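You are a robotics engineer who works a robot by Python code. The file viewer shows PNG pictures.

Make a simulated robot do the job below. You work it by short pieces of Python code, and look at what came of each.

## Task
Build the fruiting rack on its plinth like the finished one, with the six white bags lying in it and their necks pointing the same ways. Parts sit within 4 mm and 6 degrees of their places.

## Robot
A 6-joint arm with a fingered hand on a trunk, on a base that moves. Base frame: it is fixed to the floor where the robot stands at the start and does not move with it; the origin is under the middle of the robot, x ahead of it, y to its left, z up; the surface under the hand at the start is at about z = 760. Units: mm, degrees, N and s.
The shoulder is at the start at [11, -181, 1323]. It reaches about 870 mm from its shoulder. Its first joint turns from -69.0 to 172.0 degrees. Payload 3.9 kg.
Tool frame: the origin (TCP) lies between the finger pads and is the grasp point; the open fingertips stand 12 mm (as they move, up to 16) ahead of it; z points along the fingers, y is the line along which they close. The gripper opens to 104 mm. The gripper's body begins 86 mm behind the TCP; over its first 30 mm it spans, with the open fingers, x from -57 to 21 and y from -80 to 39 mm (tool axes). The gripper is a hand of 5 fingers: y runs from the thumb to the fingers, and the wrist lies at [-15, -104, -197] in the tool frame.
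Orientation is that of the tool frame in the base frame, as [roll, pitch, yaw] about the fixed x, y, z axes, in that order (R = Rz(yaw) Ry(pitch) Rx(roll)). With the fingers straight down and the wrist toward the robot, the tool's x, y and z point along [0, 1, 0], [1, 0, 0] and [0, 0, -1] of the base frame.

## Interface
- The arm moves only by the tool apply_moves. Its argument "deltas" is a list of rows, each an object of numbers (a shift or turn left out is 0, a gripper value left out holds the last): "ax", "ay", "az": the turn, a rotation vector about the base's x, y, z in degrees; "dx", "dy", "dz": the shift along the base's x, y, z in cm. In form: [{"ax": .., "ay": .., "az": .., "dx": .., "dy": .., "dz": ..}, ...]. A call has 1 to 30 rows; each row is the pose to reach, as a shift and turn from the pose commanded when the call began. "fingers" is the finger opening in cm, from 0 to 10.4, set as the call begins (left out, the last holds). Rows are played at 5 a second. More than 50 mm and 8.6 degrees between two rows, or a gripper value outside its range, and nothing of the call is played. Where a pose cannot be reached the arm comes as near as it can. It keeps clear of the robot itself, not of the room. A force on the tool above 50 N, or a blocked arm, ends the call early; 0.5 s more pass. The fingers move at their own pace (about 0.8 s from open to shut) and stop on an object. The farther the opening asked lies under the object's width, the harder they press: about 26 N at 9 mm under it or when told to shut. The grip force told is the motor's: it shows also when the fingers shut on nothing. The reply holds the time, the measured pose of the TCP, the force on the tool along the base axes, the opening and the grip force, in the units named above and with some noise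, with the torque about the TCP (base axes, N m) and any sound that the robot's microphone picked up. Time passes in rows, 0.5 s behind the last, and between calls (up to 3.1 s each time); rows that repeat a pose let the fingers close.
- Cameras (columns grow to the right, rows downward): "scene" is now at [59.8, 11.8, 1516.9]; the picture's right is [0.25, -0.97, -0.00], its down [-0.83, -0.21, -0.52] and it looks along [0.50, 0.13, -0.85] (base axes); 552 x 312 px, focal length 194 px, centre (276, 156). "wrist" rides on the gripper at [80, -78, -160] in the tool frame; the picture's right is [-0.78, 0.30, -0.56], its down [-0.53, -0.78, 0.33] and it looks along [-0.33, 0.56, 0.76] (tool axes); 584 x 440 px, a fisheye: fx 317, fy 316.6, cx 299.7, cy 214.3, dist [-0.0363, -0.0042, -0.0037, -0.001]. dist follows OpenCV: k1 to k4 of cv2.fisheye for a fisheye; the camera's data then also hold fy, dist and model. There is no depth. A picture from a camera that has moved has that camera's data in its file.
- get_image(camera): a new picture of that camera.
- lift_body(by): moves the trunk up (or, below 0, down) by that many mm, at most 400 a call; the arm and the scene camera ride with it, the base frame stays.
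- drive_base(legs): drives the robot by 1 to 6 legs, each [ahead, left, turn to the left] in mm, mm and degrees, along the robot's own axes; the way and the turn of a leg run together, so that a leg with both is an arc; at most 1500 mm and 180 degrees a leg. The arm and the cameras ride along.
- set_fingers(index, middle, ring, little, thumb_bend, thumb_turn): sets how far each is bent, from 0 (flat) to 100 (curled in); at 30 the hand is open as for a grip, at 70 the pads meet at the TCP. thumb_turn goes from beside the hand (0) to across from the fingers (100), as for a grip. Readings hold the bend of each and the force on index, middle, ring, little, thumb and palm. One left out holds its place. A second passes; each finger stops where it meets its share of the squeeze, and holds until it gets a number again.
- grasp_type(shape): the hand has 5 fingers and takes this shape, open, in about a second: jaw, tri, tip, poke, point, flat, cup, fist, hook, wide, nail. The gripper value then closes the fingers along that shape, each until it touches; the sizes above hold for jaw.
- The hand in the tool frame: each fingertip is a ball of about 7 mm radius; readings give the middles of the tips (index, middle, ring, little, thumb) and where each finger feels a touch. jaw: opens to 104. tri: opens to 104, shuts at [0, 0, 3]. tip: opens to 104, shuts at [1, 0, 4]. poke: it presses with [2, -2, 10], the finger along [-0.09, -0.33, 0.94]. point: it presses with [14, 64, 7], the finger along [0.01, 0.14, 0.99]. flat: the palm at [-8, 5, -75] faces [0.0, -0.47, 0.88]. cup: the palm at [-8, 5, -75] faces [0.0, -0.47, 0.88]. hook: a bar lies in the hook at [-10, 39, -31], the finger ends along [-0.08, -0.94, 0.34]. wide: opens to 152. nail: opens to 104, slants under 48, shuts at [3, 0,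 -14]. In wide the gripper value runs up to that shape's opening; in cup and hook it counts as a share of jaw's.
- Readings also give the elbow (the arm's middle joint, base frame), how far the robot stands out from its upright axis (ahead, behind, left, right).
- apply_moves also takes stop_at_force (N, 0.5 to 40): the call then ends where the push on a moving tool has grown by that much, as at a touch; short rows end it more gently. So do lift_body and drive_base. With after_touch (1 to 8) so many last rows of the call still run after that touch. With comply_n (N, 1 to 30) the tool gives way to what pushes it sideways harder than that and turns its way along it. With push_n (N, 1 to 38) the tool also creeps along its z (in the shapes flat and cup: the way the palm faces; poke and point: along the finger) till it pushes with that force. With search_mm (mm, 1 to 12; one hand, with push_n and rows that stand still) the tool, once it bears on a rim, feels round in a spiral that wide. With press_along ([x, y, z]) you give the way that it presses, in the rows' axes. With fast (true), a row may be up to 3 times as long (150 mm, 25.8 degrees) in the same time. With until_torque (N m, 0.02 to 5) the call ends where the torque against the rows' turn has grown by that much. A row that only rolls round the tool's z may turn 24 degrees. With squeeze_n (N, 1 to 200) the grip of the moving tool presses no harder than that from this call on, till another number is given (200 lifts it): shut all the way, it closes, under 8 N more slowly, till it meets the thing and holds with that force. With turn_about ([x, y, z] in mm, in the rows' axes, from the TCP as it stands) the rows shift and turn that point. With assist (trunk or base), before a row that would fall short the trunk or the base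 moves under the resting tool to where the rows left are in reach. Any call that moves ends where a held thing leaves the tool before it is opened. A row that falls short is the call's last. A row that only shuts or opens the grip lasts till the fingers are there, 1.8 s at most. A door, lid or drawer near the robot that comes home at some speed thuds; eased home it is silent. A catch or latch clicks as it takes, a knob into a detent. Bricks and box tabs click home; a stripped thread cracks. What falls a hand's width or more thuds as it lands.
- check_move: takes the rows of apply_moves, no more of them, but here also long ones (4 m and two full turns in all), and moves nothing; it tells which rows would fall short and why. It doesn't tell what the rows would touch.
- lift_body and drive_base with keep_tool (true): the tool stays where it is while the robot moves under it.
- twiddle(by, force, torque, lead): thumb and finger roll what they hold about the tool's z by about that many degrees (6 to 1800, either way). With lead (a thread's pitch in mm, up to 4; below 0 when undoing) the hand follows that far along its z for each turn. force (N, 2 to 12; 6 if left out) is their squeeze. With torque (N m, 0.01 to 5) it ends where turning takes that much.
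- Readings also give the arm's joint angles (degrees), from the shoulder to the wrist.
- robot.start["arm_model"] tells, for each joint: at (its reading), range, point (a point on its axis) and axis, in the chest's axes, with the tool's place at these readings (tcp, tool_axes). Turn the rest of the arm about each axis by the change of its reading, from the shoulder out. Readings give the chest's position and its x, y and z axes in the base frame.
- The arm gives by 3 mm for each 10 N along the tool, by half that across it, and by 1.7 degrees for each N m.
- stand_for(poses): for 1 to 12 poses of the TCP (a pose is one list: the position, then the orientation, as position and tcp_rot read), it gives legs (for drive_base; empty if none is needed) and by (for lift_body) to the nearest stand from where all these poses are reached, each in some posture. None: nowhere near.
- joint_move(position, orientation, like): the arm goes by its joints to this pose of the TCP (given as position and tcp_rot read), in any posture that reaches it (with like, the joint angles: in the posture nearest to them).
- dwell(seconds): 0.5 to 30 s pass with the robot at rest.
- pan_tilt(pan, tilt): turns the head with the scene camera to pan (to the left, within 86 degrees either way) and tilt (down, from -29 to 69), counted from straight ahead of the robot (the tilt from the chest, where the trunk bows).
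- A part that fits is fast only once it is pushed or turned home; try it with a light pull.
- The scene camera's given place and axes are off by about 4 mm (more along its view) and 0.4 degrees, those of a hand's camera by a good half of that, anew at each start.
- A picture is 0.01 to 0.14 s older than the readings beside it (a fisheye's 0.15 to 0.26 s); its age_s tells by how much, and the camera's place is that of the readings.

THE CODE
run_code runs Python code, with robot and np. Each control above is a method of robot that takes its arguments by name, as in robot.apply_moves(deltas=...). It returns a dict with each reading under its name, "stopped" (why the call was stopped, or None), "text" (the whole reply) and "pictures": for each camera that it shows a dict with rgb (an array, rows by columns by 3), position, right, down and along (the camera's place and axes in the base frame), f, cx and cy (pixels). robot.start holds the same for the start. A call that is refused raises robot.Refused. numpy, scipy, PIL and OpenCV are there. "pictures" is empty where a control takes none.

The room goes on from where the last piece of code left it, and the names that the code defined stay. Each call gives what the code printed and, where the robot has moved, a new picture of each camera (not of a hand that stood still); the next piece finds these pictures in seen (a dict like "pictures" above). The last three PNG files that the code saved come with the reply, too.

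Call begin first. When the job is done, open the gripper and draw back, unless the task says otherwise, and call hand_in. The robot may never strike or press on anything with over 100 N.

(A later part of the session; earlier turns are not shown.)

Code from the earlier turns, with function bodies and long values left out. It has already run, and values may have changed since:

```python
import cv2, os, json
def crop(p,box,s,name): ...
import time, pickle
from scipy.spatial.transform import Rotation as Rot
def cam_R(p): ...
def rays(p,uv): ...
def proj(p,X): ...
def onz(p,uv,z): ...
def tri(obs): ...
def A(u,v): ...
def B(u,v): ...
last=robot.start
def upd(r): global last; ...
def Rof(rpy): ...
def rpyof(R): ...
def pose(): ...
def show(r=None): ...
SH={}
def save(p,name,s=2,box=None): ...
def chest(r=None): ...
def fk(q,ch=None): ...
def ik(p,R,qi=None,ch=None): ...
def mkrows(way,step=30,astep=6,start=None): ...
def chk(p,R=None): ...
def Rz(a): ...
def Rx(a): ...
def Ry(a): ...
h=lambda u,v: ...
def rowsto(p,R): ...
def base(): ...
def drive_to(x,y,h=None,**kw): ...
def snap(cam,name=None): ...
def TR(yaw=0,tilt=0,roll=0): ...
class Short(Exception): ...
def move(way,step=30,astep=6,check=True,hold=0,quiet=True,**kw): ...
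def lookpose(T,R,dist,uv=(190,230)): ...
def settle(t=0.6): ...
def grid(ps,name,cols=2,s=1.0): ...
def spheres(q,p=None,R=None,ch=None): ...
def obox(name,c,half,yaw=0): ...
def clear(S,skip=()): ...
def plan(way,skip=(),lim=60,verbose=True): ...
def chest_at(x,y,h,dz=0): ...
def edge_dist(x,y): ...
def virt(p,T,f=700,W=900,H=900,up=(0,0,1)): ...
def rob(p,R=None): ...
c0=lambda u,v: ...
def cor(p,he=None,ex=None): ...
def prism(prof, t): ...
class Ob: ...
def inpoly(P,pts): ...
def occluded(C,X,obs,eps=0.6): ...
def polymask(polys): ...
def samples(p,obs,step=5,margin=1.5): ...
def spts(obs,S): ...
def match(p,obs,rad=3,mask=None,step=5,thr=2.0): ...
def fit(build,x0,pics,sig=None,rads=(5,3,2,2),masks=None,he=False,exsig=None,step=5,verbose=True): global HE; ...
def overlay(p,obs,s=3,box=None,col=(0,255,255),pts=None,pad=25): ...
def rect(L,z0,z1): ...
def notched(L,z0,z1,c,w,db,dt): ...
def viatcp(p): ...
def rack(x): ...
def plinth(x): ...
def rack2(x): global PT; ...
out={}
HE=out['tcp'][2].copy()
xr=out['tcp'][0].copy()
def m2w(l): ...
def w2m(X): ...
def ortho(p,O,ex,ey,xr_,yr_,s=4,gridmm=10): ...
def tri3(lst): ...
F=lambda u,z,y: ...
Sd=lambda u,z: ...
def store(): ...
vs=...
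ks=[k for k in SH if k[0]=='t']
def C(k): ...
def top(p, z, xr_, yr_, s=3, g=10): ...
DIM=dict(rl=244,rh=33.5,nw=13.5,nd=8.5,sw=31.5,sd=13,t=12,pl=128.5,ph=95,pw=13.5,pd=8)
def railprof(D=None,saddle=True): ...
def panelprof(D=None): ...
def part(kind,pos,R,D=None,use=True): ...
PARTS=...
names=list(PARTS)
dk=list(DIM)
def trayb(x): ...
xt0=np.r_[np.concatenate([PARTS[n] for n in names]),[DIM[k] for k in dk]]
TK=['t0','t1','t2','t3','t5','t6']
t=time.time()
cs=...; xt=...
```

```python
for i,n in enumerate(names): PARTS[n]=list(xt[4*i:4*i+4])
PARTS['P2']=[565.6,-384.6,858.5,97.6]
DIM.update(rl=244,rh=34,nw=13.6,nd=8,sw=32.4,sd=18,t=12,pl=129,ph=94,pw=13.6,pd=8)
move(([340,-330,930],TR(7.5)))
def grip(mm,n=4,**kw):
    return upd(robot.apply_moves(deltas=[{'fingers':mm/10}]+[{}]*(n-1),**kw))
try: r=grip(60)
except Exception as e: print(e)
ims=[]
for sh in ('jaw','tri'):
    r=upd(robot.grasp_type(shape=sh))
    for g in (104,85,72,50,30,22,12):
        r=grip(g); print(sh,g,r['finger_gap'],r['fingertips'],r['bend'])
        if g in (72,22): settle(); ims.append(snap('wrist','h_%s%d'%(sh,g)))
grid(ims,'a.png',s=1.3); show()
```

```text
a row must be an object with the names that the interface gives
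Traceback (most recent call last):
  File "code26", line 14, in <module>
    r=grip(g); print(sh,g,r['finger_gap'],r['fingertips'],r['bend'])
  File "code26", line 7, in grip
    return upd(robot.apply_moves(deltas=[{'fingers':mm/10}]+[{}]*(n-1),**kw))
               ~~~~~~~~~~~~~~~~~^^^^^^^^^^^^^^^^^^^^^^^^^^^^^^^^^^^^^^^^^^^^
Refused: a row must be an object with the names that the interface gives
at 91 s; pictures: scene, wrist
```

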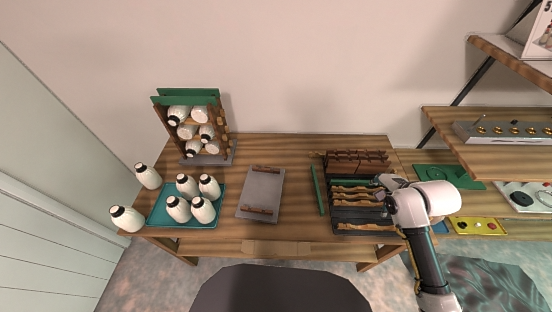

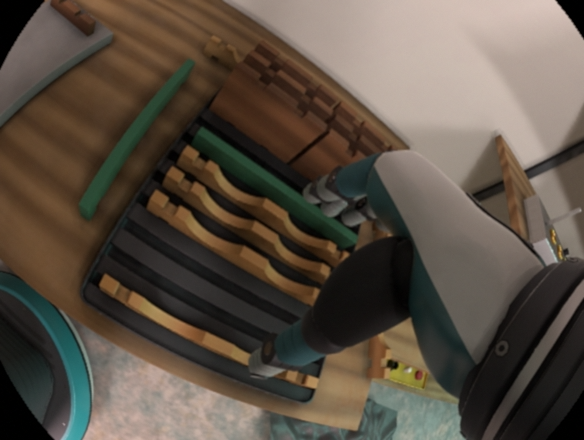

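```python
Z0={'dx':0.0}
def grip(mm,n=4,**kw):
    return upd(robot.apply_moves(deltas=[Z0]*n,fingers=mm/10,**kw))
ims=[]
for sh in ('jaw','tri'):
    r=upd(robot.grasp_type(shape=sh))
    for g in (104,85,72,50,30,22,12):
        r=grip(g); print(sh,g,r['finger_gap'],r['fingertips'],r['bend'])
        if g in (72,22): settle(); ims.append(snap('wrist','h_%s%d'%(sh,g)))
grid(ims,'a.png',s=1.3); show()
```

```text
jaw 104 103.8 [[5.9, 58.3, 2.5], [-10.5, 59.2, 3.8], [-27.3, 58.9, -0.5], [-43.2, 57.2, -18.2], [-0.4, -59.5, 1.8]] [30.0, 30.0, 30.0, 30.0, 30.0, 97.0]
jaw 85 85.3 [[5.9, 48.8, 3.6], [-10.7, 48.7, 4.6], [-27.1, 49.4, 0.0], [-42.3, 50.3, -16.2], [0.2, -49.4, 2.4]] [37.0, 38.0, 37.0, 37.0, 37.0, 98.0]
jaw 72 73.6 [[6.1, 42.7, 4.9], [-10.6, 42.3, 3.5], [-27.3, 43.8, -0.6], [-42.0, 42.9, -13.0], [0.5, -43.6, 3.5]] [42.0, 42.0, 42.0, 44.0, 41.0, 99.0]
jaw 50 49.8 [[5.9, 32.7, 4.3], [-11.1, 30.8, 4.3], [-27.1, 32.4, 0.4], [-42.5, 34.9, -11.7], [0.6, -32.3, 3.2]] [51.0, 51.0, 50.0, 51.0, 51.0, 100.0]
jaw 30 30.6 [[6.4, 22.2, 3.8], [-10.8, 22.4, 4.5], [-27.0, 22.9, -0.4], [-42.3, 25.1, -11.4], [0.5, -23.1, 2.4]] [59.0, 59.0, 58.0, 58.0, 58.0, 100.0]
jaw 22 22.4 [[5.7, 17.9, 4.2], [-9.8, 18.0, 3.9], [-26.8, 19.3, 0.6], [-43.8, 20.8, -11.3], [-0.2, -19.7, 2.9]] [62.0, 62.0, 61.0, 61.0, 61.0, 100.0]
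jaw 12 11.2 [[5.8, 13.1, 4.4], [-11.3, 12.5, 4.0], [-27.0, 14.3, -0.7], [-43.1, 15.6, -12.4], [0.4, -13.8, 2.7]] [65.0, 65.0, 65.0, 65.0, 66.0, 100.0]
tri 104 98.7 [[9.4, 58.2, 3.1], [-9.4, 59.2, 4.8], [-25.0, -7.1, -55.4], [-37.2, -8.5, -61.6], [0.0, -59.7, 2.3]] [30.0, 30.0, 95.0, 96.0, 33.0, 97.0]
tri 85 84.5 [[9.1, 48.0, 3.9], [-9.1, 50.5, 4.1], [-25.0, -7.1, -55.4], [-35.9, -8.2, -62.3], [0.0, -49.9, 3.5]] [37.0, 37.0, 95.0, 96.0, 38.0, 98.0]
tri 72 71.9 [[9.2, 43.3, 3.8], [-9.0, 43.0, 3.3], [-25.0, -7.1, -55.4], [-36.0, -7.7, -61.7], [0.7, -43.8, 3.3]] [42.0, 42.0, 95.0, 96.0, 43.0, 99.0]
tri 50 50.1 [[9.3, 31.8, 4.3], [-8.5, 31.0, 4.2], [-25.0, -7.1, -55.4], [-36.0, -7.7, -61.7], [0.6, -33.1, 2.9]] [50.0, 51.0, 95.0, 96.0, 50.0, 100.0]
tri 30 31.4 [[9.0, 22.7, 3.9], [-9.1, 22.5, 4.2], [-25.0, -7.1, -55.4], [-36.0, -7.7, -61.7], [0.6, -23.4, 3.2]] [59.0, 58.0, 95.0, 96.0, 58.0, 100.0]
tri 22 22.5 [[8.7, 18.3, 4.1], [-8.8, 18.5, 4.5], [-24.9, -6.6, -56.8], [-37.2, -7.9, -62.3], [0.6, -18.7, 2.6]] [62.0, 61.0, 95.0, 96.0, 62.0, 100.0]
tri 12 11.7 [[9.1, 13.0, 3.8], [-9.3, 13.0, 3.7], [-24.4, -6.9, -55.5], [-35.0, -7.9, -62.0], [-0.3, -14.1, 3.4]] [65.0, 66.0, 95.0, 96.0, 65.0, 100.0]
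t 114.9 pos [341.5, -328.7, 929.9] rot [-180.0, 0.2, 97.4] F [-1.4, 0.1, 0.7] T [0.02, -0.01, -0.02] gap 11.7 ff 0.0 [0.0, 0.1, 0.0, 0.0, 0.1, 0.0] stop None
   q [-5.0, 24.7, 0.0, 122.9, 19.8, -78.3, 10.8] elbow [-52.2, -375.2, 1022.3] base [-93.6, -60.1, 4.8] trunk [-425.0, 32.0]
at 115 s; pictures: scene, wrist, a.png
```

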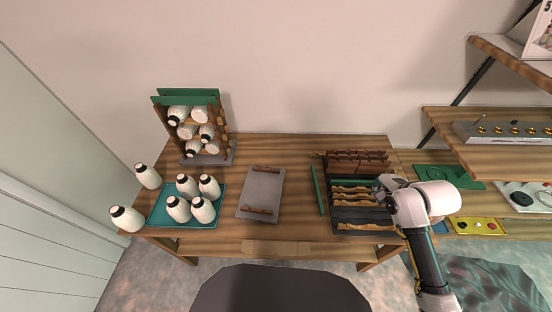

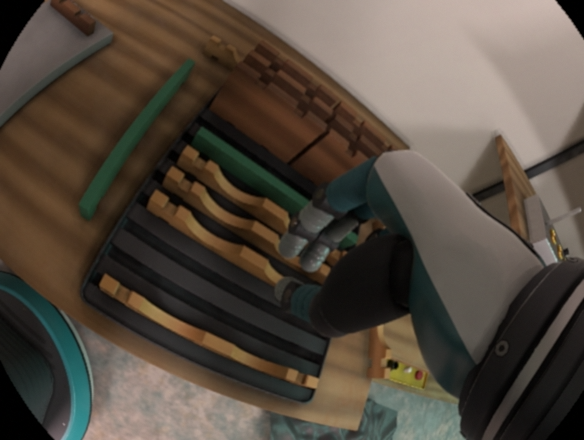

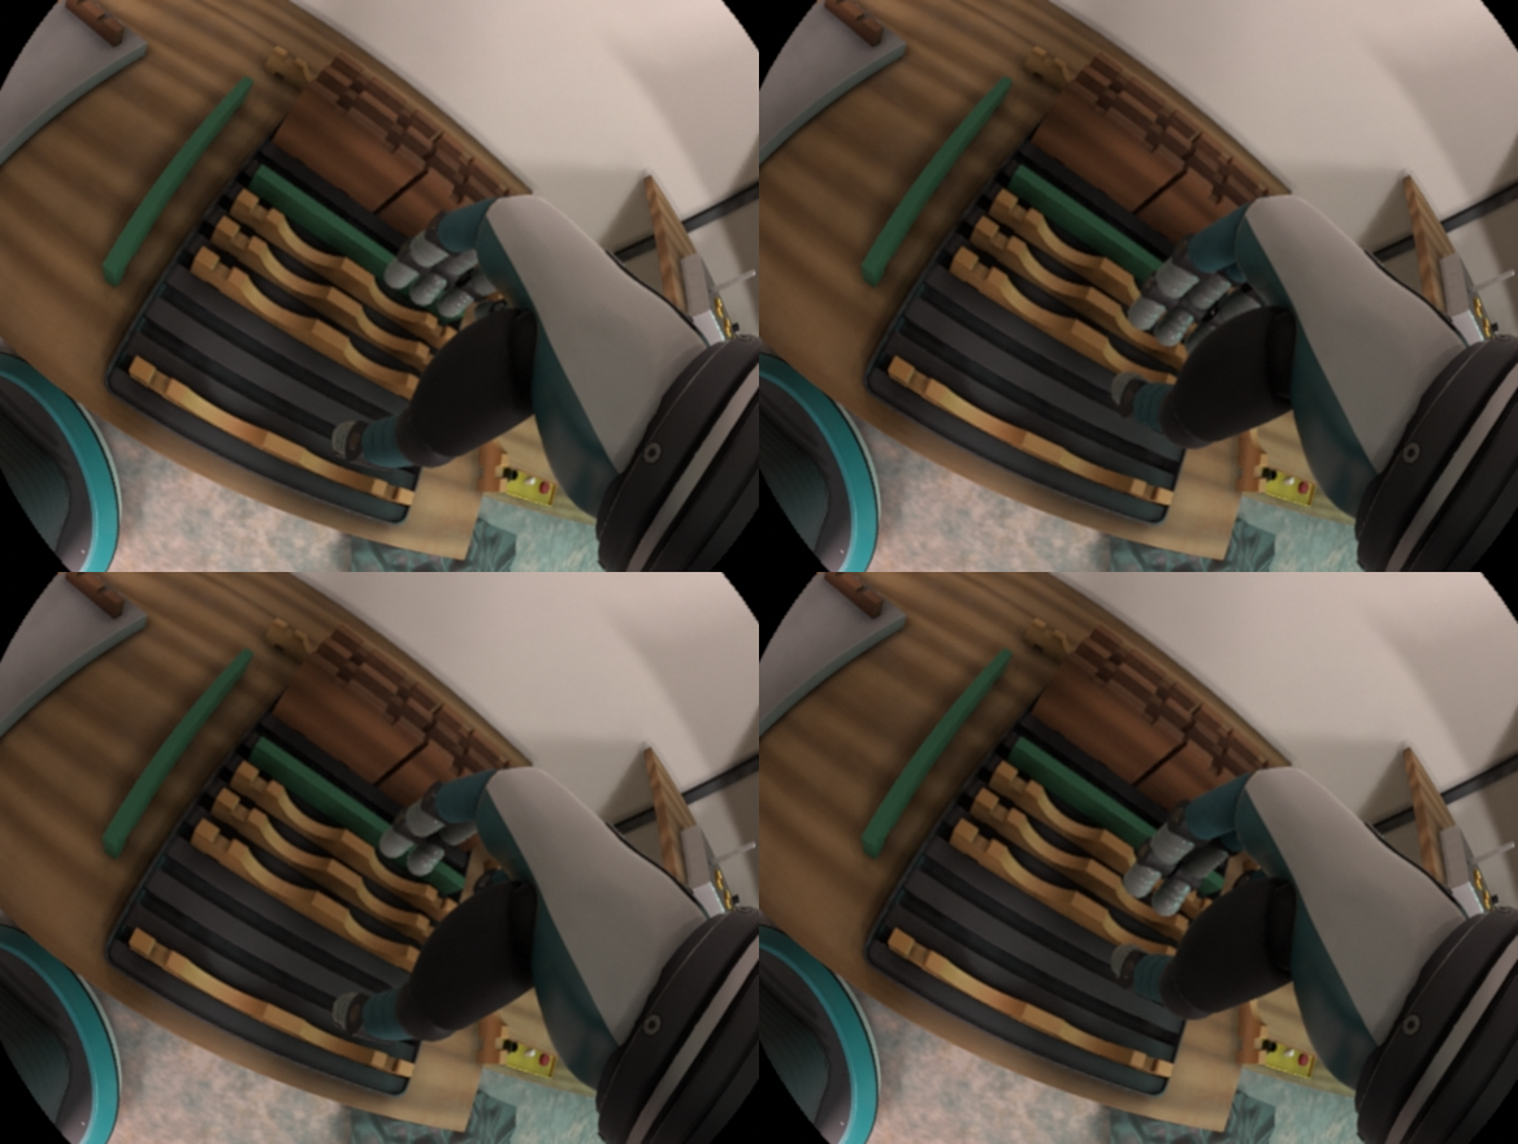

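```python
def err(p,R):
    p0,R0=pose(); return np.array(p)-p0, np.degrees(Rot.from_matrix(R@R0.T).as_rotvec())
def nudge(d,a=(0,0,0),n=1,**kw):
    rows=[dict(dx=d[0]/10*k/n,dy=d[1]/10*k/n,dz=d[2]/10*k/n,ax=a[0]*k/n,ay=a[1]*k/n,az=a[2]*k/n) for k in range(1,n+1)]
    return upd(robot.apply_moves(deltas=[{k:float(v) for k,v in r.items()} for r in rows],**kw))
def fine(p,R,tol=0.35,atol=0.15,n=4,v=False):
    for i in range(n):
        settle(0.5); d,a=err(p,R)
        if v: print('  err',d,a)
        if np.linalg.norm(d)<tol and np.linalg.norm(a)<atol: return
        assert np.linalg.norm(d)<12 and np.linalg.norm(a)<4,(d,a)
        nudge(d,a)
    settle(0.5)
    if v: print('  err',*err(p,R))
PC=np.array([xr[0],xr[1],xr[3]]); PYAW=xr[2]; print(PC,PYAW)
for b in ((-90,-60,5),(-75,0,35),(-100,100,35),(-120,150,20),(-150,250,20),(-150,380,0),(-150,200,45)):
    print(b,round(edge_dist(*b[:2])))
    for yaw,dx in ((90,0),(0,-100),(0,100)):
        o=[]
        for z in (820,1150):
            q,e=ik(np.array([390+dx,88,z]),TR(yaw),[20,20,0,80,40,-70,-30],chest_at(*b)); o.append((np.round(q).astype(int).tolist(),round(e)))
        print('   ',yaw,dx,o)
R=TR(7.54); p=np.array([298.8,-351.5,830])
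grip(34); plan((p,R)); move((p,R)); fine(p,R,v=True); show()
```

```text
[390.16  88.16 781.78] 0.7300618488356763
(-90, -60, 5) 298
    90 0 [([35, -23, 0, 50, 20, -77, -76], 14), ([55, -23, 0, 76, 34, -115, -47], 58)]
    0 -100 [([3, -23, 0, 85, 4, -58, -6], 156), ([32, -23, 0, 116, 9, -115, 11], 209)]
    0 100 [([48, -23, 0, 2, -70, -22, 76], 54), ([69, -23, 0, 49, -5, -93, 20], 111)]
(-75, 0, 35) 275
    90 0 [([6, 10, 0, 98, 40, -81, -52], 0), ([33, 26, 0, 127, 67, -115, -10], 7)]
    0 -100 [([-13, -23, 0, 105, -37, -59, 33], 32), ([25, -23, 0, 135, -41, -115, 4], 86)]
    0 100 [([14, -5, 0, 79, -28, -63, 41], 0), ([42, -7, 0, 105, -29, -113, 18], 0)]
(-100, 100, 35) 287
    90 0 [([-1, 29, 0, 99, 58, -74, -53], 0), ([19, 68, 0, 127, 94, -82, -14], 0)]
    0 -100 [([-21, -13, 0, 114, -32, -61, 34], 0), ([23, -23, 0, 144, -52, -115, -8], 31)]
    0 100 [([7, 10, 0, 86, -13, -64, 39], 0), ([34, 16, 0, 115, -6, -115, 26], 14)]
(-120, 150, 20) 300
    90 0 [([17, 15, 0, 83, 50, -88, -69], 0), ([38, 31, 0, 113, 77, -115, -27], 6)]
    0 -100 [([-14, -15, 0, 110, -24, -60, 17], 0), ([26, -23, 0, 138, -40, -115, -10], 31)]
    0 100 [([19, 1, 0, 73, -13, -58, 24], 0), ([44, 1, 0, 101, -11, -109, 12], 0)]
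(-150, 250, 20) 316
    90 0 [([20, 28, 0, 73, 63, -86, -78], 0), ([38, 47, 0, 102, 88, -110, -38], 0)]
    0 -100 [([-16, 10, 0, 112, -6, -62, 27], 0), ([16, 49, 0, 144, 42, -115, 54], 26)]
    0 100 [([20, 14, 0, 70, 2, -55, 19], 0), ([43, 21, 0, 100, 9, -107, 16], 0)]
(-150, 380, 0) 299
    90 0 [([55, 15, 0, 19, 44, -85, -111], 12), ([50, 29, 0, 84, 75, -115, -61], 47)]
    0 -100 [([-2, 12, 0, 100, 11, -62, 3], 0), ([27, 30, 0, 132, 34, -115, 22], 5)]
    0 100 [([41, 6, 0, 40, 9, -45, -7], 0), ([56, 9, 0, 77, 9, -96, -2], 0)]
(-150, 200, 45) 323
    90 0 [([-24, 65, 0, 92, 100, -44, -64], 0), ([4, 97, 0, 95, 126, -79, -45], 78)]
    0 -100 [([-40, 28, 0, 119, -14, -60, 72], 0), ([7, 83, 0, 144, 65, -115, 93], 99)]
    0 100 [([-11, 40, 0, 89, 9, -54, 57], 0), ([7, 80, 0, 115, 50, -94, 67], 42)]
plan [ 299. -352.  830.] q [-17.  25.   0. 113.  19. -57.   8.] ikerr 0 {'table': (56, 1)} every row is in reach
  err [0.2 0.  1. ] [0.2  0.03 0.14]
  err [-0.5 -0.8 -0.9] [-0.41  0.05  0.14]
  err [ 0.9 -0.6 -0.5] [ 0.01 -0.1  -0.36]
  err [ 0.4  1.2 -1.1] [-0.2  -0.03  0.14]
  err [-1.3 -0.9  0.5] [-0.2  -0.03  0.14]
t 121.9 pos [300.1, -350.6, 829.5] rot [180.0, -0.2, 97.4] F [-0.1, 0.7, 0.2] T [-0.01, 0.03, -0.02] gap 33.3 ff 0.0 [0.1, 0.0, 0.0, 0.1, 0.1, 0.0] stop None
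   q [-16.8, 24.6, 0.0, 113.4, 18.6, -57.7, 8.1] elbow [-113.8, -379.3, 1028.6] base [-93.6, -60.1, 4.8] trunk [-425.0, 32.0]
at 122 s; pictures: scene, wrist
```

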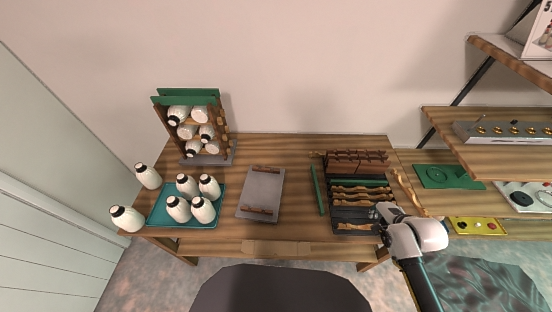

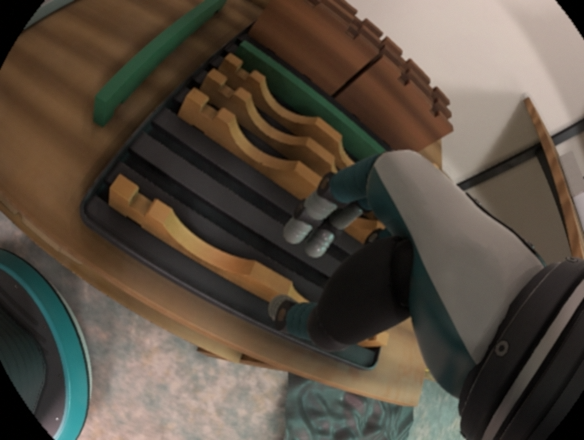

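```python
M_TRI=polymask([[(276,236),(292,205),(325,170),(385,145),(420,148),(470,188),(545,252),(584,250),(584,440),(452,440),(450,400),(405,328),(335,354),(305,342),(265,322),(264,297),(285,290),(312,297),(322,270),(330,260),(308,262),(298,250)]])
def partsobs(use=None):
    obs=[part(n,PARTS[n][:3],Rz(PARTS[n][3]),use=(use is None or n in use)) for n in PARTS]
    obs.append(Ob(rect(256,-14,0),360,[455,-330,775],Rz(97.5),use=False)); return obs
def camfit(p,obs,mask,exsig=(2.0,0.2),rads=(3,2),step=5):
    _,cs=fit(lambda x:obs,[],[p],exsig=exsig,masks=[mask],rads=rads,step=step,verbose=False); return cs[0]
RC=Rot.from_rotvec(np.radians([-38.55,38.48,143.56])).as_matrix()
def tool_from_cam(c):
    # undo the mount correction and give the TCP pose that goes with a (corrected) camera
    Rn=cam_R(c)@Rot.from_rotvec(np.radians(HE[3:])).as_matrix().T; pn=c['position']-Rn@HE[:3]
    R=Rn@RC.T; return pn-R@np.array([80,-77.8,-160.2]),R
ob=partsobs(['R1','R2','R3','R4','G1','G2']); Rr0=TR(7.54); log=[]
for i,d in enumerate([None,(0,0,0),(0,0,0),(0,0.5,0),(0,0.5,0),(0,-1,0),(0,0,0),(0,0,-3),(0,0,3)]):
    if d is not None: nudge(d)
    r=settle(0.5); p=snap('wrist'); c=camfit(viatcp(p),ob,M_TRI); tp,tR=tool_from_cam(c)
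    R=cam_R(p)@RC.T; tc=p['position']-R@np.array([80,-77.8,-160.2])
    f=lambda R:np.degrees(Rot.from_matrix(R@Rr0.T).as_rotvec())
    print(d,'read',np.array(r['position']),f(Rof(r['tcp_rot'])),'cam',tc,f(R),'vis',tp,f(tR),r['joint angles'])
```

```text
None read [ 300.1 -350.6  829.5] [ 0.2   0.03 -0.14] cam [ 300.34 -351.11  829.11] [ 0.04 -0.1  -0.14] vis [ 299.16 -351.56  829.11] [ 0.07 -0.05 -0.23] [-16.8, 24.7, 0.0, 113.4, 18.6, -57.7, 8.1]
(0, 0, 0) read [ 300.1 -350.6  829.6] [ 0.2   0.03 -0.14] cam [ 300.34 -351.12  829.11] [ 0.04 -0.1  -0.14] vis [ 299.16 -351.57  829.14] [ 0.06 -0.04 -0.24] [-16.8, 24.7, 0.0, 113.4, 18.6, -57.7, 8.1]
(0, 0, 0) read [ 300.1 -350.6  829.5] [ 0.2   0.03 -0.14] cam [ 300.33 -351.1   829.  ] [ 0.04 -0.1  -0.15] vis [ 299.16 -351.56  829.12] [ 0.08 -0.04 -0.23] [-16.8, 24.7, 0.0, 113.4, 18.6, -57.7, 8.1]
(0, 0.5, 0) read [ 300.1 -350.6  829.5] [ 0.2   0.03 -0.14] cam [ 300.33 -351.11  829.01] [ 0.04 -0.1  -0.15] vis [ 299.16 -351.55  829.1 ] [ 0.07 -0.05 -0.23] [-16.8, 24.7, 0.0, 113.4, 18.6, -57.7, 8.1]
(0, 0.5, 0) read [ 298.5 -350.   829.4] [ 0.2   0.03 -0.14] cam [ 299.78 -350.15  827.49] [ 0.09 -0.07 -0.27] vis [ 298.41 -350.51  828.95] [ 0.08 -0.04 -0.27] [-16.9, 24.4, 0.0, 113.5, 18.4, -57.7, 8.1]
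(0, -1, 0) read [ 299.1 -350.   827.9] [ 0.2   0.03 -0.14] cam [ 300.15 -351.4   828.26] [ 0.08 -0.11 -0.22] vis [ 299.21 -351.38  828.55] [ 0.07 -0.09 -0.24] [-16.8, 24.6, 0.0, 113.4, 18.5, -57.6, 8.1]
(0, 0, 0) read [ 299.1 -349.9  827.8] [ 0.2   0.03 -0.14] cam [ 300.12 -351.28  828.14] [ 0.1  -0.1  -0.23] vis [ 299.13 -351.31  828.54] [ 0.08 -0.08 -0.24] [-16.8, 24.6, 0.0, 113.4, 18.5, -57.6, 8.1]
(0, 0, -3) read [ 299.3 -351.4  826.6] [ 0.2   0.03 -0.14] cam [ 299.84 -351.66  827.09] [-0.03  0.03 -0.25] vis [ 299.37 -352.01  826.65] [ 0.02  0.   -0.25] [-16.8, 24.5, 0.0, 112.9, 18.6, -57.3, 7.9]
(0, 0, 3) read [ 299.1 -351.7  829.3] [ 0.19  0.13 -0.14] cam [ 299.94 -350.47  827.8 ] [ 0.12 -0.02 -0.12] vis [ 298.86 -352.38  829.19] [ 0.09  0.   -0.2 ] [-16.9, 24.8, 0.0, 113.5, 18.7, -57.6, 8.2]
at 130 s; pictures: scene, wrist
```

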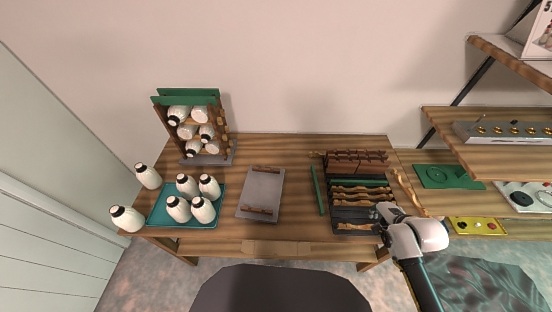

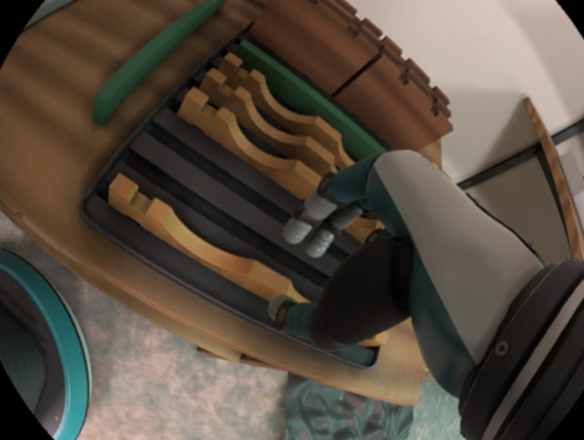

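```python
CPM=np.array([80,-77.8,-160.2])
def viatcp(p):
    d=dict(p); R=cam_R(p)@RC.T; d['position']=(p['tcp']+R@CPM+p['position'])/2; return d
HE=(out['cam'][2]+out['tcp'][2])/2; print(HE)
def look(obs,mask,name=None,wait=0.5,**kw):
    if wait: settle(wait)
    p=snap('wrist',name); c=camfit(viatcp(p),obs,mask,**kw); tp,tR=tool_from_cam(c); return c,tp,tR
def rv(R): return np.degrees(Rot.from_matrix(R).as_rotvec())
def fing(): return dict(gap=last['finger_gap'],ff=last['finger_force'],f=last['finger forces'],F=last['force'],T=last['torque'],tips=last['fingertips'])
c,tp,tR=look(ob,M_TRI)
tgt=np.array(PARTS['R1'][:3])+[0,0,-6]
r=nudge(tgt-tp,rv(TR(7.54)@tR.T),n=3,stop_at_force=4); show()
c,tp,tR=look(ob,M_TRI,'g0'); print(tp,tgt)
r=grip(0,5,squeeze_n=18); print(r['text'])
settle(); p=snap('wrist','g1')
grid([SH['g0']['rgb'][130:400,80:420],p['rgb'][130:400,80:420]],'a.png',s=2.2)
```

```text
[-0.16  2.12  4.67 -0.   -0.14  0.18]
t 132.0 pos [299.9, -351.0, 792.9] rot [179.9, 0.2, 97.9] F [0.3, 0.4, -0.4] T [0.0, 0.02, 0.04] gap 33.3 ff 0.0 [0.0, 0.1, 0.0, 0.0, 0.0, 0.0] stop None
   q [-15.8, 21.1, 0.0, 106.8, 17.6, -52.8, 3.5] elbow [-112.5, -359.3, 1019.4] base [-93.6, -60.1, 4.8] trunk [-425.0, 32.0]
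[ 299.07 -351.08  792.66] [ 298.83 -351.5   792.79]
clock: 134.7
position: [300.2, -351.0, 793.3]
tcp_rot: [179.8, 0.2, 97.7]
force: [1.4, 0.4, 0.1]
mean force: [0.62, -0.05, 0.16]
torque: [-0.02, -0.03, 0.0]
finger_gap: 4.4
finger_force: 17.4
shape: tri
bend: [67.0, 69.0, 100.0, 100.0, 66.0, 100.0]
finger forces: [10.9, 7.5, 0.0, 0.0, 17.4, 0.1]
fingertips: [[8.9, 7.7, 5.2], [-9.5, 8.7, 4.2], [-25.5, -6.6, -63.2], [-35.9, -7.4, -68.9], [-0.2, -14.0, 3.1]]
touch: [[9.0, 3.9, 4.9], [-8.9, 4.2, 3.8], -, -, [-0.5, -7.6, 3.2]]
joint angles: [-15.8, 21.1, 0.0, 106.9, 17.6, -52.8, 3.6]
elbow: [-112.5, -359.3, 1019.4]
joints allow a turn about the tool's z of: [60.0, -120.0]
trunk travel left (down, up): [-425.0, 32.0]
robot x, y, heading: [-93.6, -60.1, 4.8]
stands out: [418.0, 315.0, 285.0, 384.0]
chest position: [-120.5, -63.7, 1322.8]
chest axes: [[0.9966, 0.0819, -0.0032], [-0.0819, 0.9966, 0.0029], [0.0035, -0.0026, 1.0]]
head pan, tilt: [4.9, 50.1]
at 135 s; pictures: scene, wrist, a.png
```

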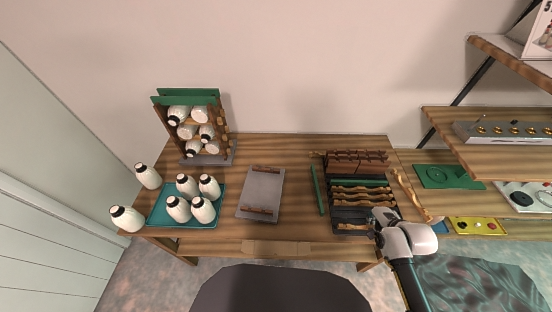

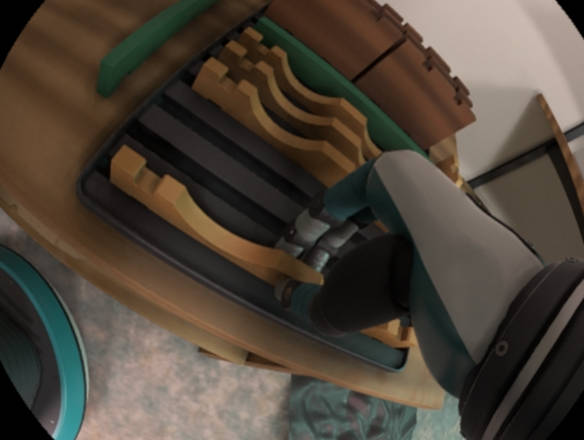

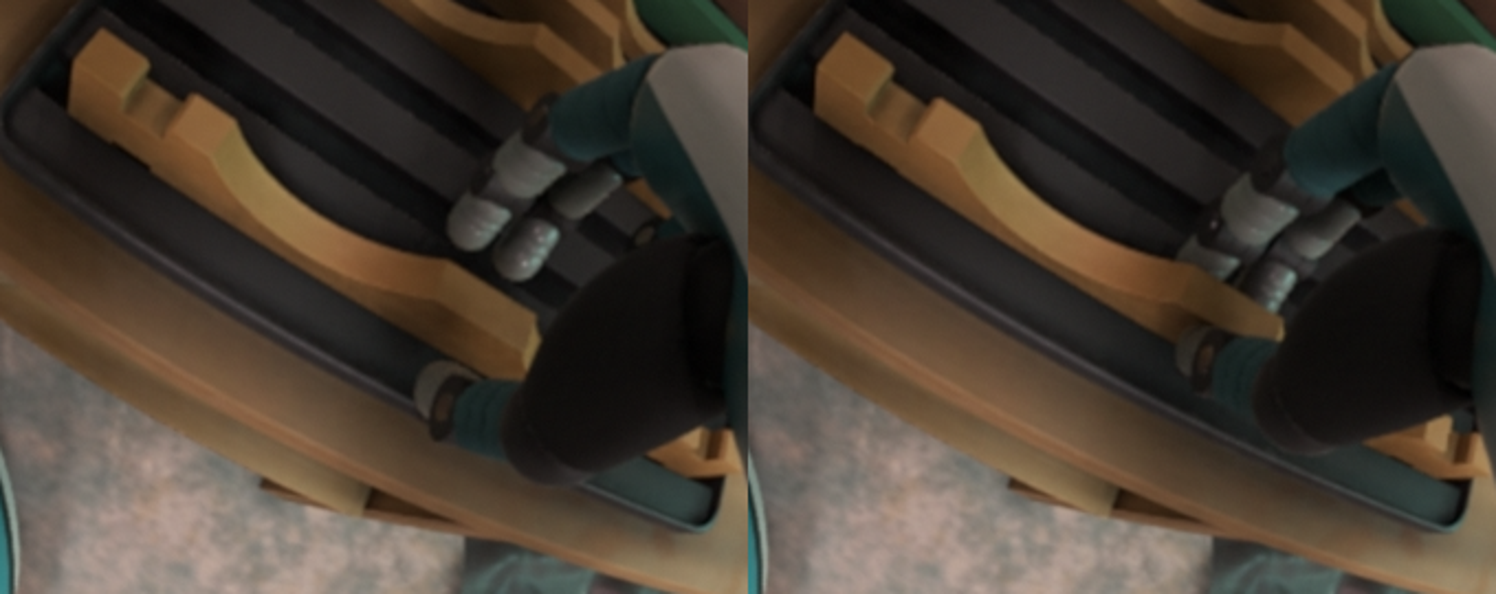

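```python
M_GRIP=polymask([[(272,243),(292,210),(325,185),(385,145),(420,148),(470,188),(545,252),(584,250),(584,440),(452,440),(450,400),(412,345),(410,315),(385,320),(340,338),(305,326),(280,312),(271,290),(282,275),(318,283),(322,272),(300,258),(280,252)]])
RT0=np.diag([1.,-1,-1])  # part axes in the tool frame: u=x, v=-y, w=-z
def nominal(p):
    # picture with the camera expressed in the tool frame
    d=dict(p); d['position']=CPM.copy(); d['right'],d['down'],d['along']=RC.T; return d
def held(kind,h): return part(kind,h[:3],Rot.from_rotvec(np.radians(h[3:6])).as_matrix()@RT0)
def inhand(kind,pics,h0,mask=None,rads=(6,4,2,2),sig=(3,3,3,6,3,3),v=True):
    x,cs=fit(lambda x:[held(kind,x)],h0,[nominal(p) for p in pics],sig=sig,masks=[M_GRIP if mask is None else mask]*len(pics),rads=rads,step=3,verbose=v)
    return x,cs
nudge((0,0,20),n=4,stop_at_force=8); print(fing())
nudge((0,0,90),n=3); settle(); print(fing()); p=snap('wrist','g2')
h,cs=inhand('R',[p],[0,-1.5,-6,0,0,0]); save(overlay(cs[0],[held('R',h)],3.5),'a.png',1)
```

```text
{'gap': 4.4, 'ff': 18.2, 'f': [9.9, 7.9, 0.0, 0.0, 17.8, 0.0], 'F': [-0.2, -0.2, 0.4], 'T': [0.03, -0.04, 0.0], 'tips': [[8.9, 7.7, 5.2], [-9.5, 8.7, 4.2], [-24.6, -5.5, -65.0], [-37.0, -5.7, -69.9], [-0.2, -14.0, 3.1]]}
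{'gap': 4.9, 'ff': 18.6, 'f': [9.6, 8.0, 0.0, 0.0, 17.7, 0.0], 'F': [-0.6, -0.2, -0.6], 'T': [0.02, 0.01, 0.0], 'tips': [[9.4, 7.8, 3.8], [-9.5, 8.8, 4.4], [-25.4, -3.7, -65.0], [-37.0, -5.7, -69.9], [-0.7, -13.2, 3.0]]}
x [-1.07 -3.62 -8.6   1.89  0.23 -1.52] 
sd [0.21 0.23 0.43 0.44 0.32 0.15]
res [(142, 0.72)]
at 138 s; pictures: scene, wrist, a.png
```

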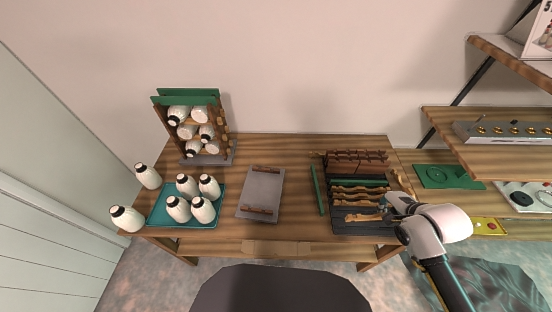

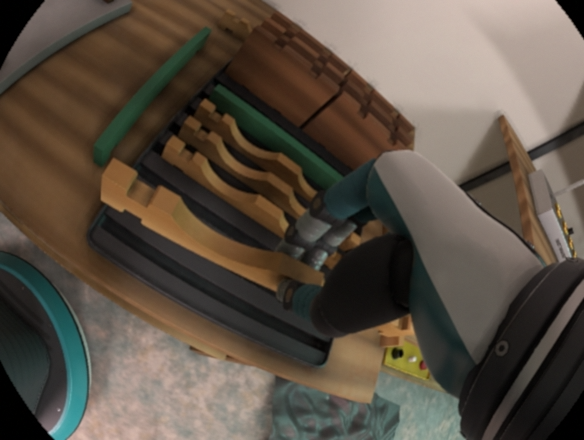

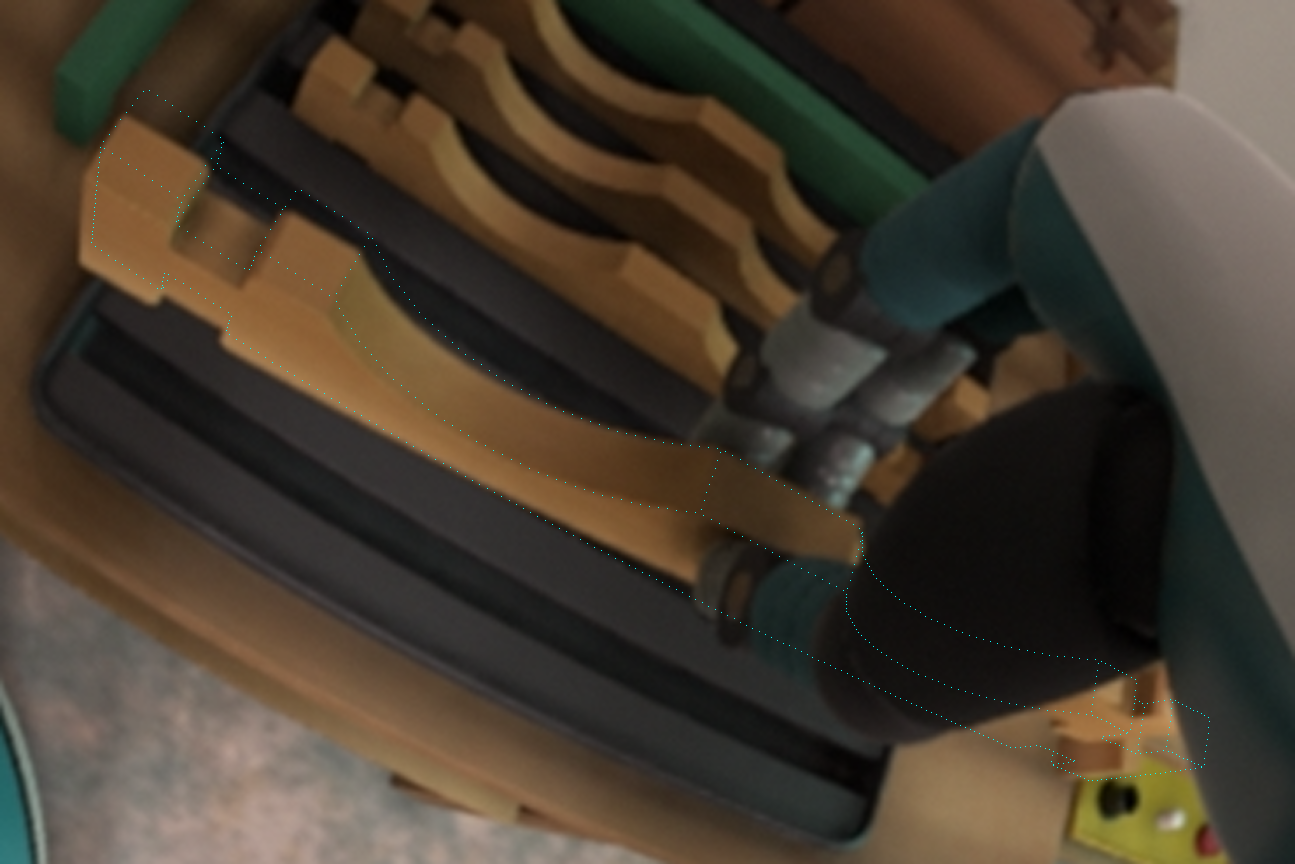

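```python
def gradimg(p,s=1.0):
    im=p['rgb'].astype(np.float32); im=cv2.GaussianBlur(im,(0,0),s)
    gx=cv2.Sobel(im,cv2.CV_32F,1,0)/8; gy=cv2.Sobel(im,cv2.CV_32F,0,1)/8
    return gx,gy
def escore(c,X,D,G,mask,cap=5):
    uv=proj(c,X); t=proj(c,X+D*0.5)-uv; t/=np.maximum(np.linalg.norm(t,axis=1),1e-9)[:,None]
    i=np.clip(np.round(uv[:,1]).astype(int),0,439); j=np.clip(np.round(uv[:,0]).astype(int),0,583)
    gn=np.linalg.norm(-G[0][i,j]*t[:,1:2]+G[1][i,j]*t[:,0:1],axis=1); gt=np.linalg.norm(G[0][i,j]*t[:,0:1]+G[1][i,j]*t[:,1:2],axis=1)
    return (np.clip(gn-gt,0,cap)*(mask[i,j]==0)).sum()
def inhand(kind,pics,h0,mask=None,sig=(3,3,3,6,3,3),v=True,wide=True):
    mask=M_GRIP if mask is None else mask; h0=np.array(h0,float)
    cs=[cor(nominal(p)) for p in pics]; starts=[h0]
    o=held(kind,np.zeros(6)); oh=held(kind,h0); S=samples(cs[0],[oh],2.5); X0,D0=spts([o],S)
    def sc(h,Gs,cap=5):
        R=Rot.from_rotvec(np.radians(h[3:])).as_matrix(); return sum(escore(c,X0@R.T+h[:3],D0@R.T,G,mask,cap) for c,G in zip(cs,Gs))
    G1=[gradimg(p,0.8) for p in pics]
    if wide:
        rng=np.random.default_rng(0); G2=[gradimg(p,2.0) for p in pics]
        s=np.array([1,1.5,1.5,3,1.5,2.5])
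        Hs=h0+rng.normal(size=(1500,6))*s; v_=np.array([sc(h,G2,3) for h in Hs])
        starts=[]
        for h in Hs[np.argsort(-v_)[:5]]:
            b=sc(h,G2,3)
            for it in range(150):
                g=h+rng.normal(size=6)*s*0.2; e=sc(g,G2,3)
                if e>b: h,b=g,e
            starts.append(h)
    res=[]
    for h in starts:
        x,_=fit(lambda x:[held(kind,x)],h,[nominal(p) for p in pics],sig=sig,masks=[mask]*len(pics),rads=(3,2,2),step=2.5,verbose=False)
        res.append((sc(x,G1),x))
    res.sort(key=lambda a:-a[0])
    if v:
        for a in res[:3]: print('inhand %.0f'%a[0],a[1])
    return res[0][1],cs
t=time.time(); h,cs=inhand('R',[p],[0,-2,-6,0,0,-1.5]); print(time.time()-t); save(overlay(cs[0],[held('R',h)],3.5),'a.png',1)
h1,cs=inhand('R',[SH['g1']],[0,-1,-6,0,0,0])
```

```text
inhand 952 [-1.06 -1.54 -5.62 -0.46  1.53 -4.95]
inhand 949 [-1.05 -1.74 -6.4  -0.51  1.17 -4.91]
inhand 949 [-1.06 -1.75 -6.43 -0.52  1.18 -4.92]
3.256303548812866
inhand 1063 [-0.08 -2.39 -6.87 -6.75  0.25  0.21]
inhand 1063 [-0.07 -2.4  -6.89 -6.74  0.2   0.23]
inhand 1061 [-0.08 -2.41 -6.92 -6.75  0.22  0.22]
at 138 s; pictures: a.png
```

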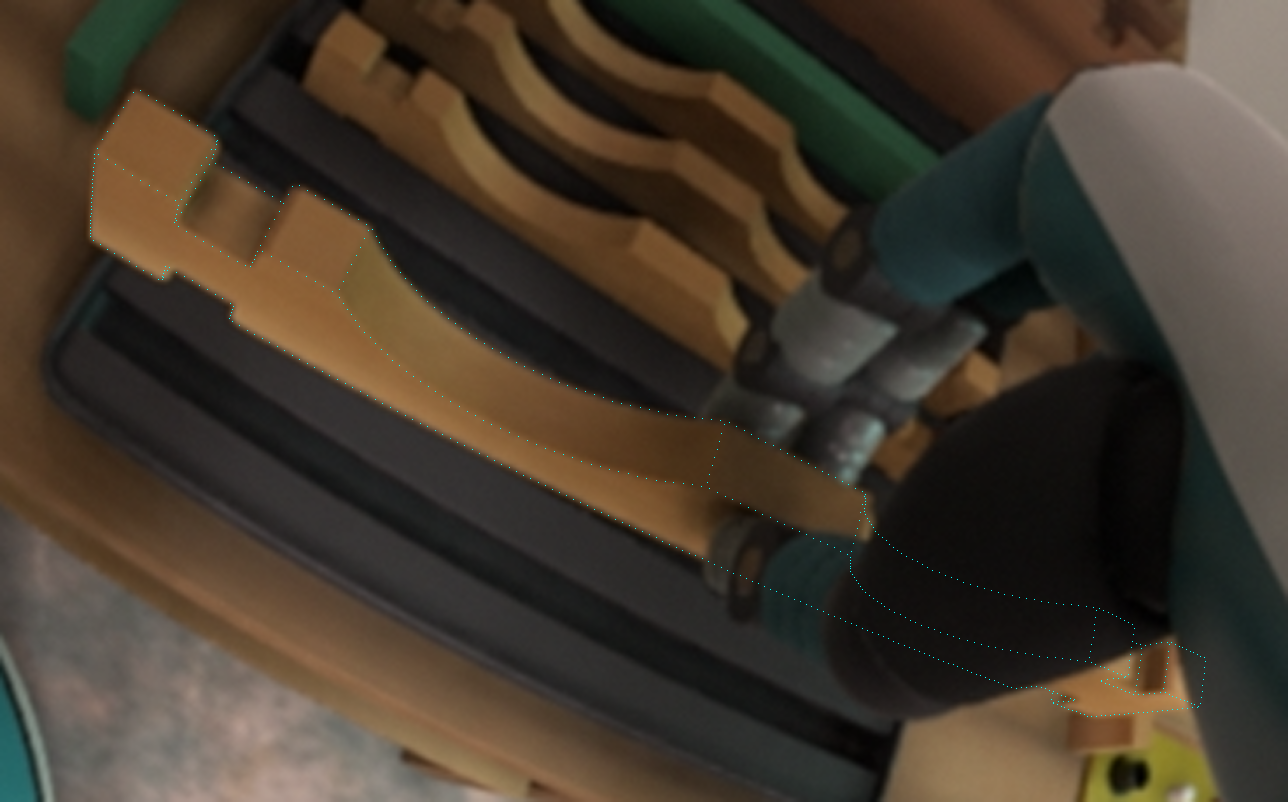

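```python
PR=Rz(PYAW)
def p2w(l): return PC+np.array(l,float)@PR.T
def w2p(X): return (np.array(X)-PC)@PR
PT=17
PLD=np.r_[PC[0],PC[1],PYAW,PC[2],260,170,100,129,12,24,28,13.6,8]
BUILT={}
def builtobs():
    return plinth(PLD)+[part(n,v[0],v[1]) for n,v in BUILT.items() if n[0]!='B']
def hR(h): return Rot.from_rotvec(np.radians(h[3:6])).as_matrix()@RT0
def tool_for(h,pos,Rp):
    R=Rp@hR(h).T; return np.array(pos)-R@h[:3],R
def railgoal(k,s): return p2w([0,28*s,42+96*k]), PR@Rz(180)
def panelgoal(k,s): return p2w([100*s,0,120+96*k]), PR@Rz(90)
del PARTS['R1']
obox('panels',(590,-313,810),(42,135,50),7.5)
move(rob((450,-300,950),TR(10)))
drive_to(-100,100,35); settle(); show()
gp,gR=railgoal(0,1); tp,tR=tool_for(h,gp+[0,0,100],gR); print(tp,rpyof(tR))
plan((tp,tR))
```

```text
t 143.5 pos [442.1, 109.6, 949.6] rot [180.0, -0.1, 134.7] F [0.1, 1.2, -0.7] T [0.0, 0.0, -0.03] gap 4.5 ff 17.9 [9.9, 7.4, 0.1, 0.0, 17.3, 0.0] stop None
   q [4.3, 24.3, 0.0, 117.6, 26.3, -82.0, 2.2] elbow [134.3, -123.3, 1023.4] base [-96.7, 102.8, 34.8] trunk [-425.0, 32.0]
[389.01 117.71 918.13] [-179.61    1.55  175.79]
plan [389. 118. 918.] q [  1.  31.   0. 116.  54. -82. -35.] ikerr 0 {} every row is in reach
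at 144 s; pictures: scene, wrist
```

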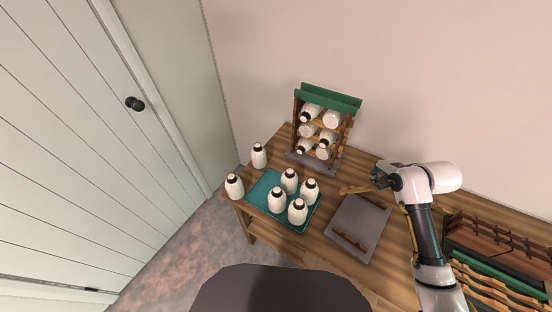

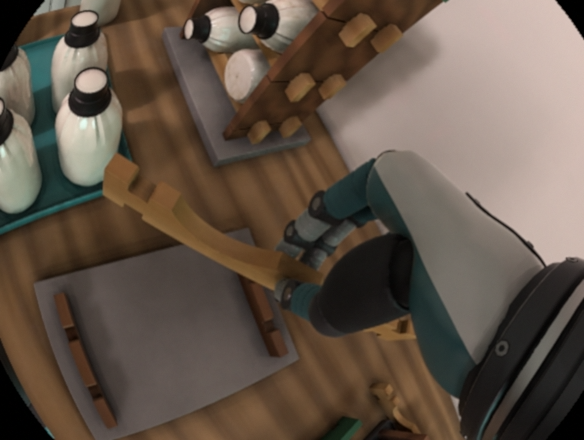

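```python
def meas(kind,goal,h0,name=None,wide=False,obs=None,mask=None,v=True,exsig=(1.5,0.15)):
    global LM
    mask=M_GRIP if mask is None else mask
    settle(0.5); p=snap('wrist',name)
    h,_=inhand(kind,[p],h0,mask=mask,wide=wide,v=False,sig=(1.5,1.5,1.5,3,1.5,2))
    tp,tR=tool_from_cam(cor(viatcp(p)))
    ob=(obs or builtobs()); c=camfit(viatcp(p),ob+[part(kind,tp+tR@h[:3],tR@hR(h),use=False)],mask,exsig=exsig,rads=(4,3,2),step=4)
    tp,tR=tool_from_cam(c); pp,pR=tp+tR@h[:3],tR@hR(h)
    H=DIM['ph'] if kind[0]=='P' else DIM['rh']; gp,gR=goal; e=28 if kind[0]=='P' else 100
    # errors at the two lower notches, in plinth axes
    E=np.array([((pp+pR@[s*e,0,-H+4])-(gp+gR@[s*e,0,-H+4]))@PR for s in (1,-1)])
    if v: print('h',h,'| err ends',E[0],E[1],'rot',rv(pR@gR.T)@PR,'F',last['force'],'cam shift',tp-p['tcp'])
    LM=dict(p=p,c=c,h=h,tp=tp,tR=tR,pp=pp,pR=pR,E=E,kind=kind,ob=ob,goal=goal)
    return LM
def ovl(m=None,name='a.png',s=3,box=(20,60,440,400)):
    m=m or LM; save(overlay(m['c'],m['ob']+[part(m['kind'],m['pp'],m['pR'])],s,box),name,1)
def correct(m,dz,off=(0,0,0),n=1,**kw):
    gp,gR=m['goal']; tp,tR=tool_for(m['h'],gp+[0,0,dz]+PR@np.array(off,float),gR)
    d=tp-m['tp']; a=rv(tR@m['tR'].T); n=max(n,int(np.ceil(np.linalg.norm(d)/20)),int(np.ceil(np.linalg.norm(a)/4)))
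    return nudge(d,a,n,**kw)
goal=railgoal(0,1)
move(tool_for(h,goal[0]+[0,0,100],goal[1])); move(tool_for(h,goal[0]+[0,0,35],goal[1]))
m=meas('R',goal,h,wide=True); correct(m,22); m=meas('R',goal,m['h']); ovl()
```

```text
h [ 0.52 -2.3  -6.46 -1.31  0.97  0.76] | err ends [-1.6   8.12 34.18] [ -2.62 -11.96  36.22] rot [ 0.96 -0.63 -5.76] F [-0.3, -0.1, 0.1] cam shift [-0.87 -1.78 -0.88]
h [-0.62 -1.63 -6.18  0.29  2.6  -2.08] | err ends [ 0.3  -4.64 25.2 ] [ 0.01  4.13 18.75] rot [-1.78  1.81  2.54] F [-0.2, 0.6, 0.8] cam shift [ 0.01 -0.58 -0.4 ]
at 149 s; pictures: scene, wrist, a.png
```

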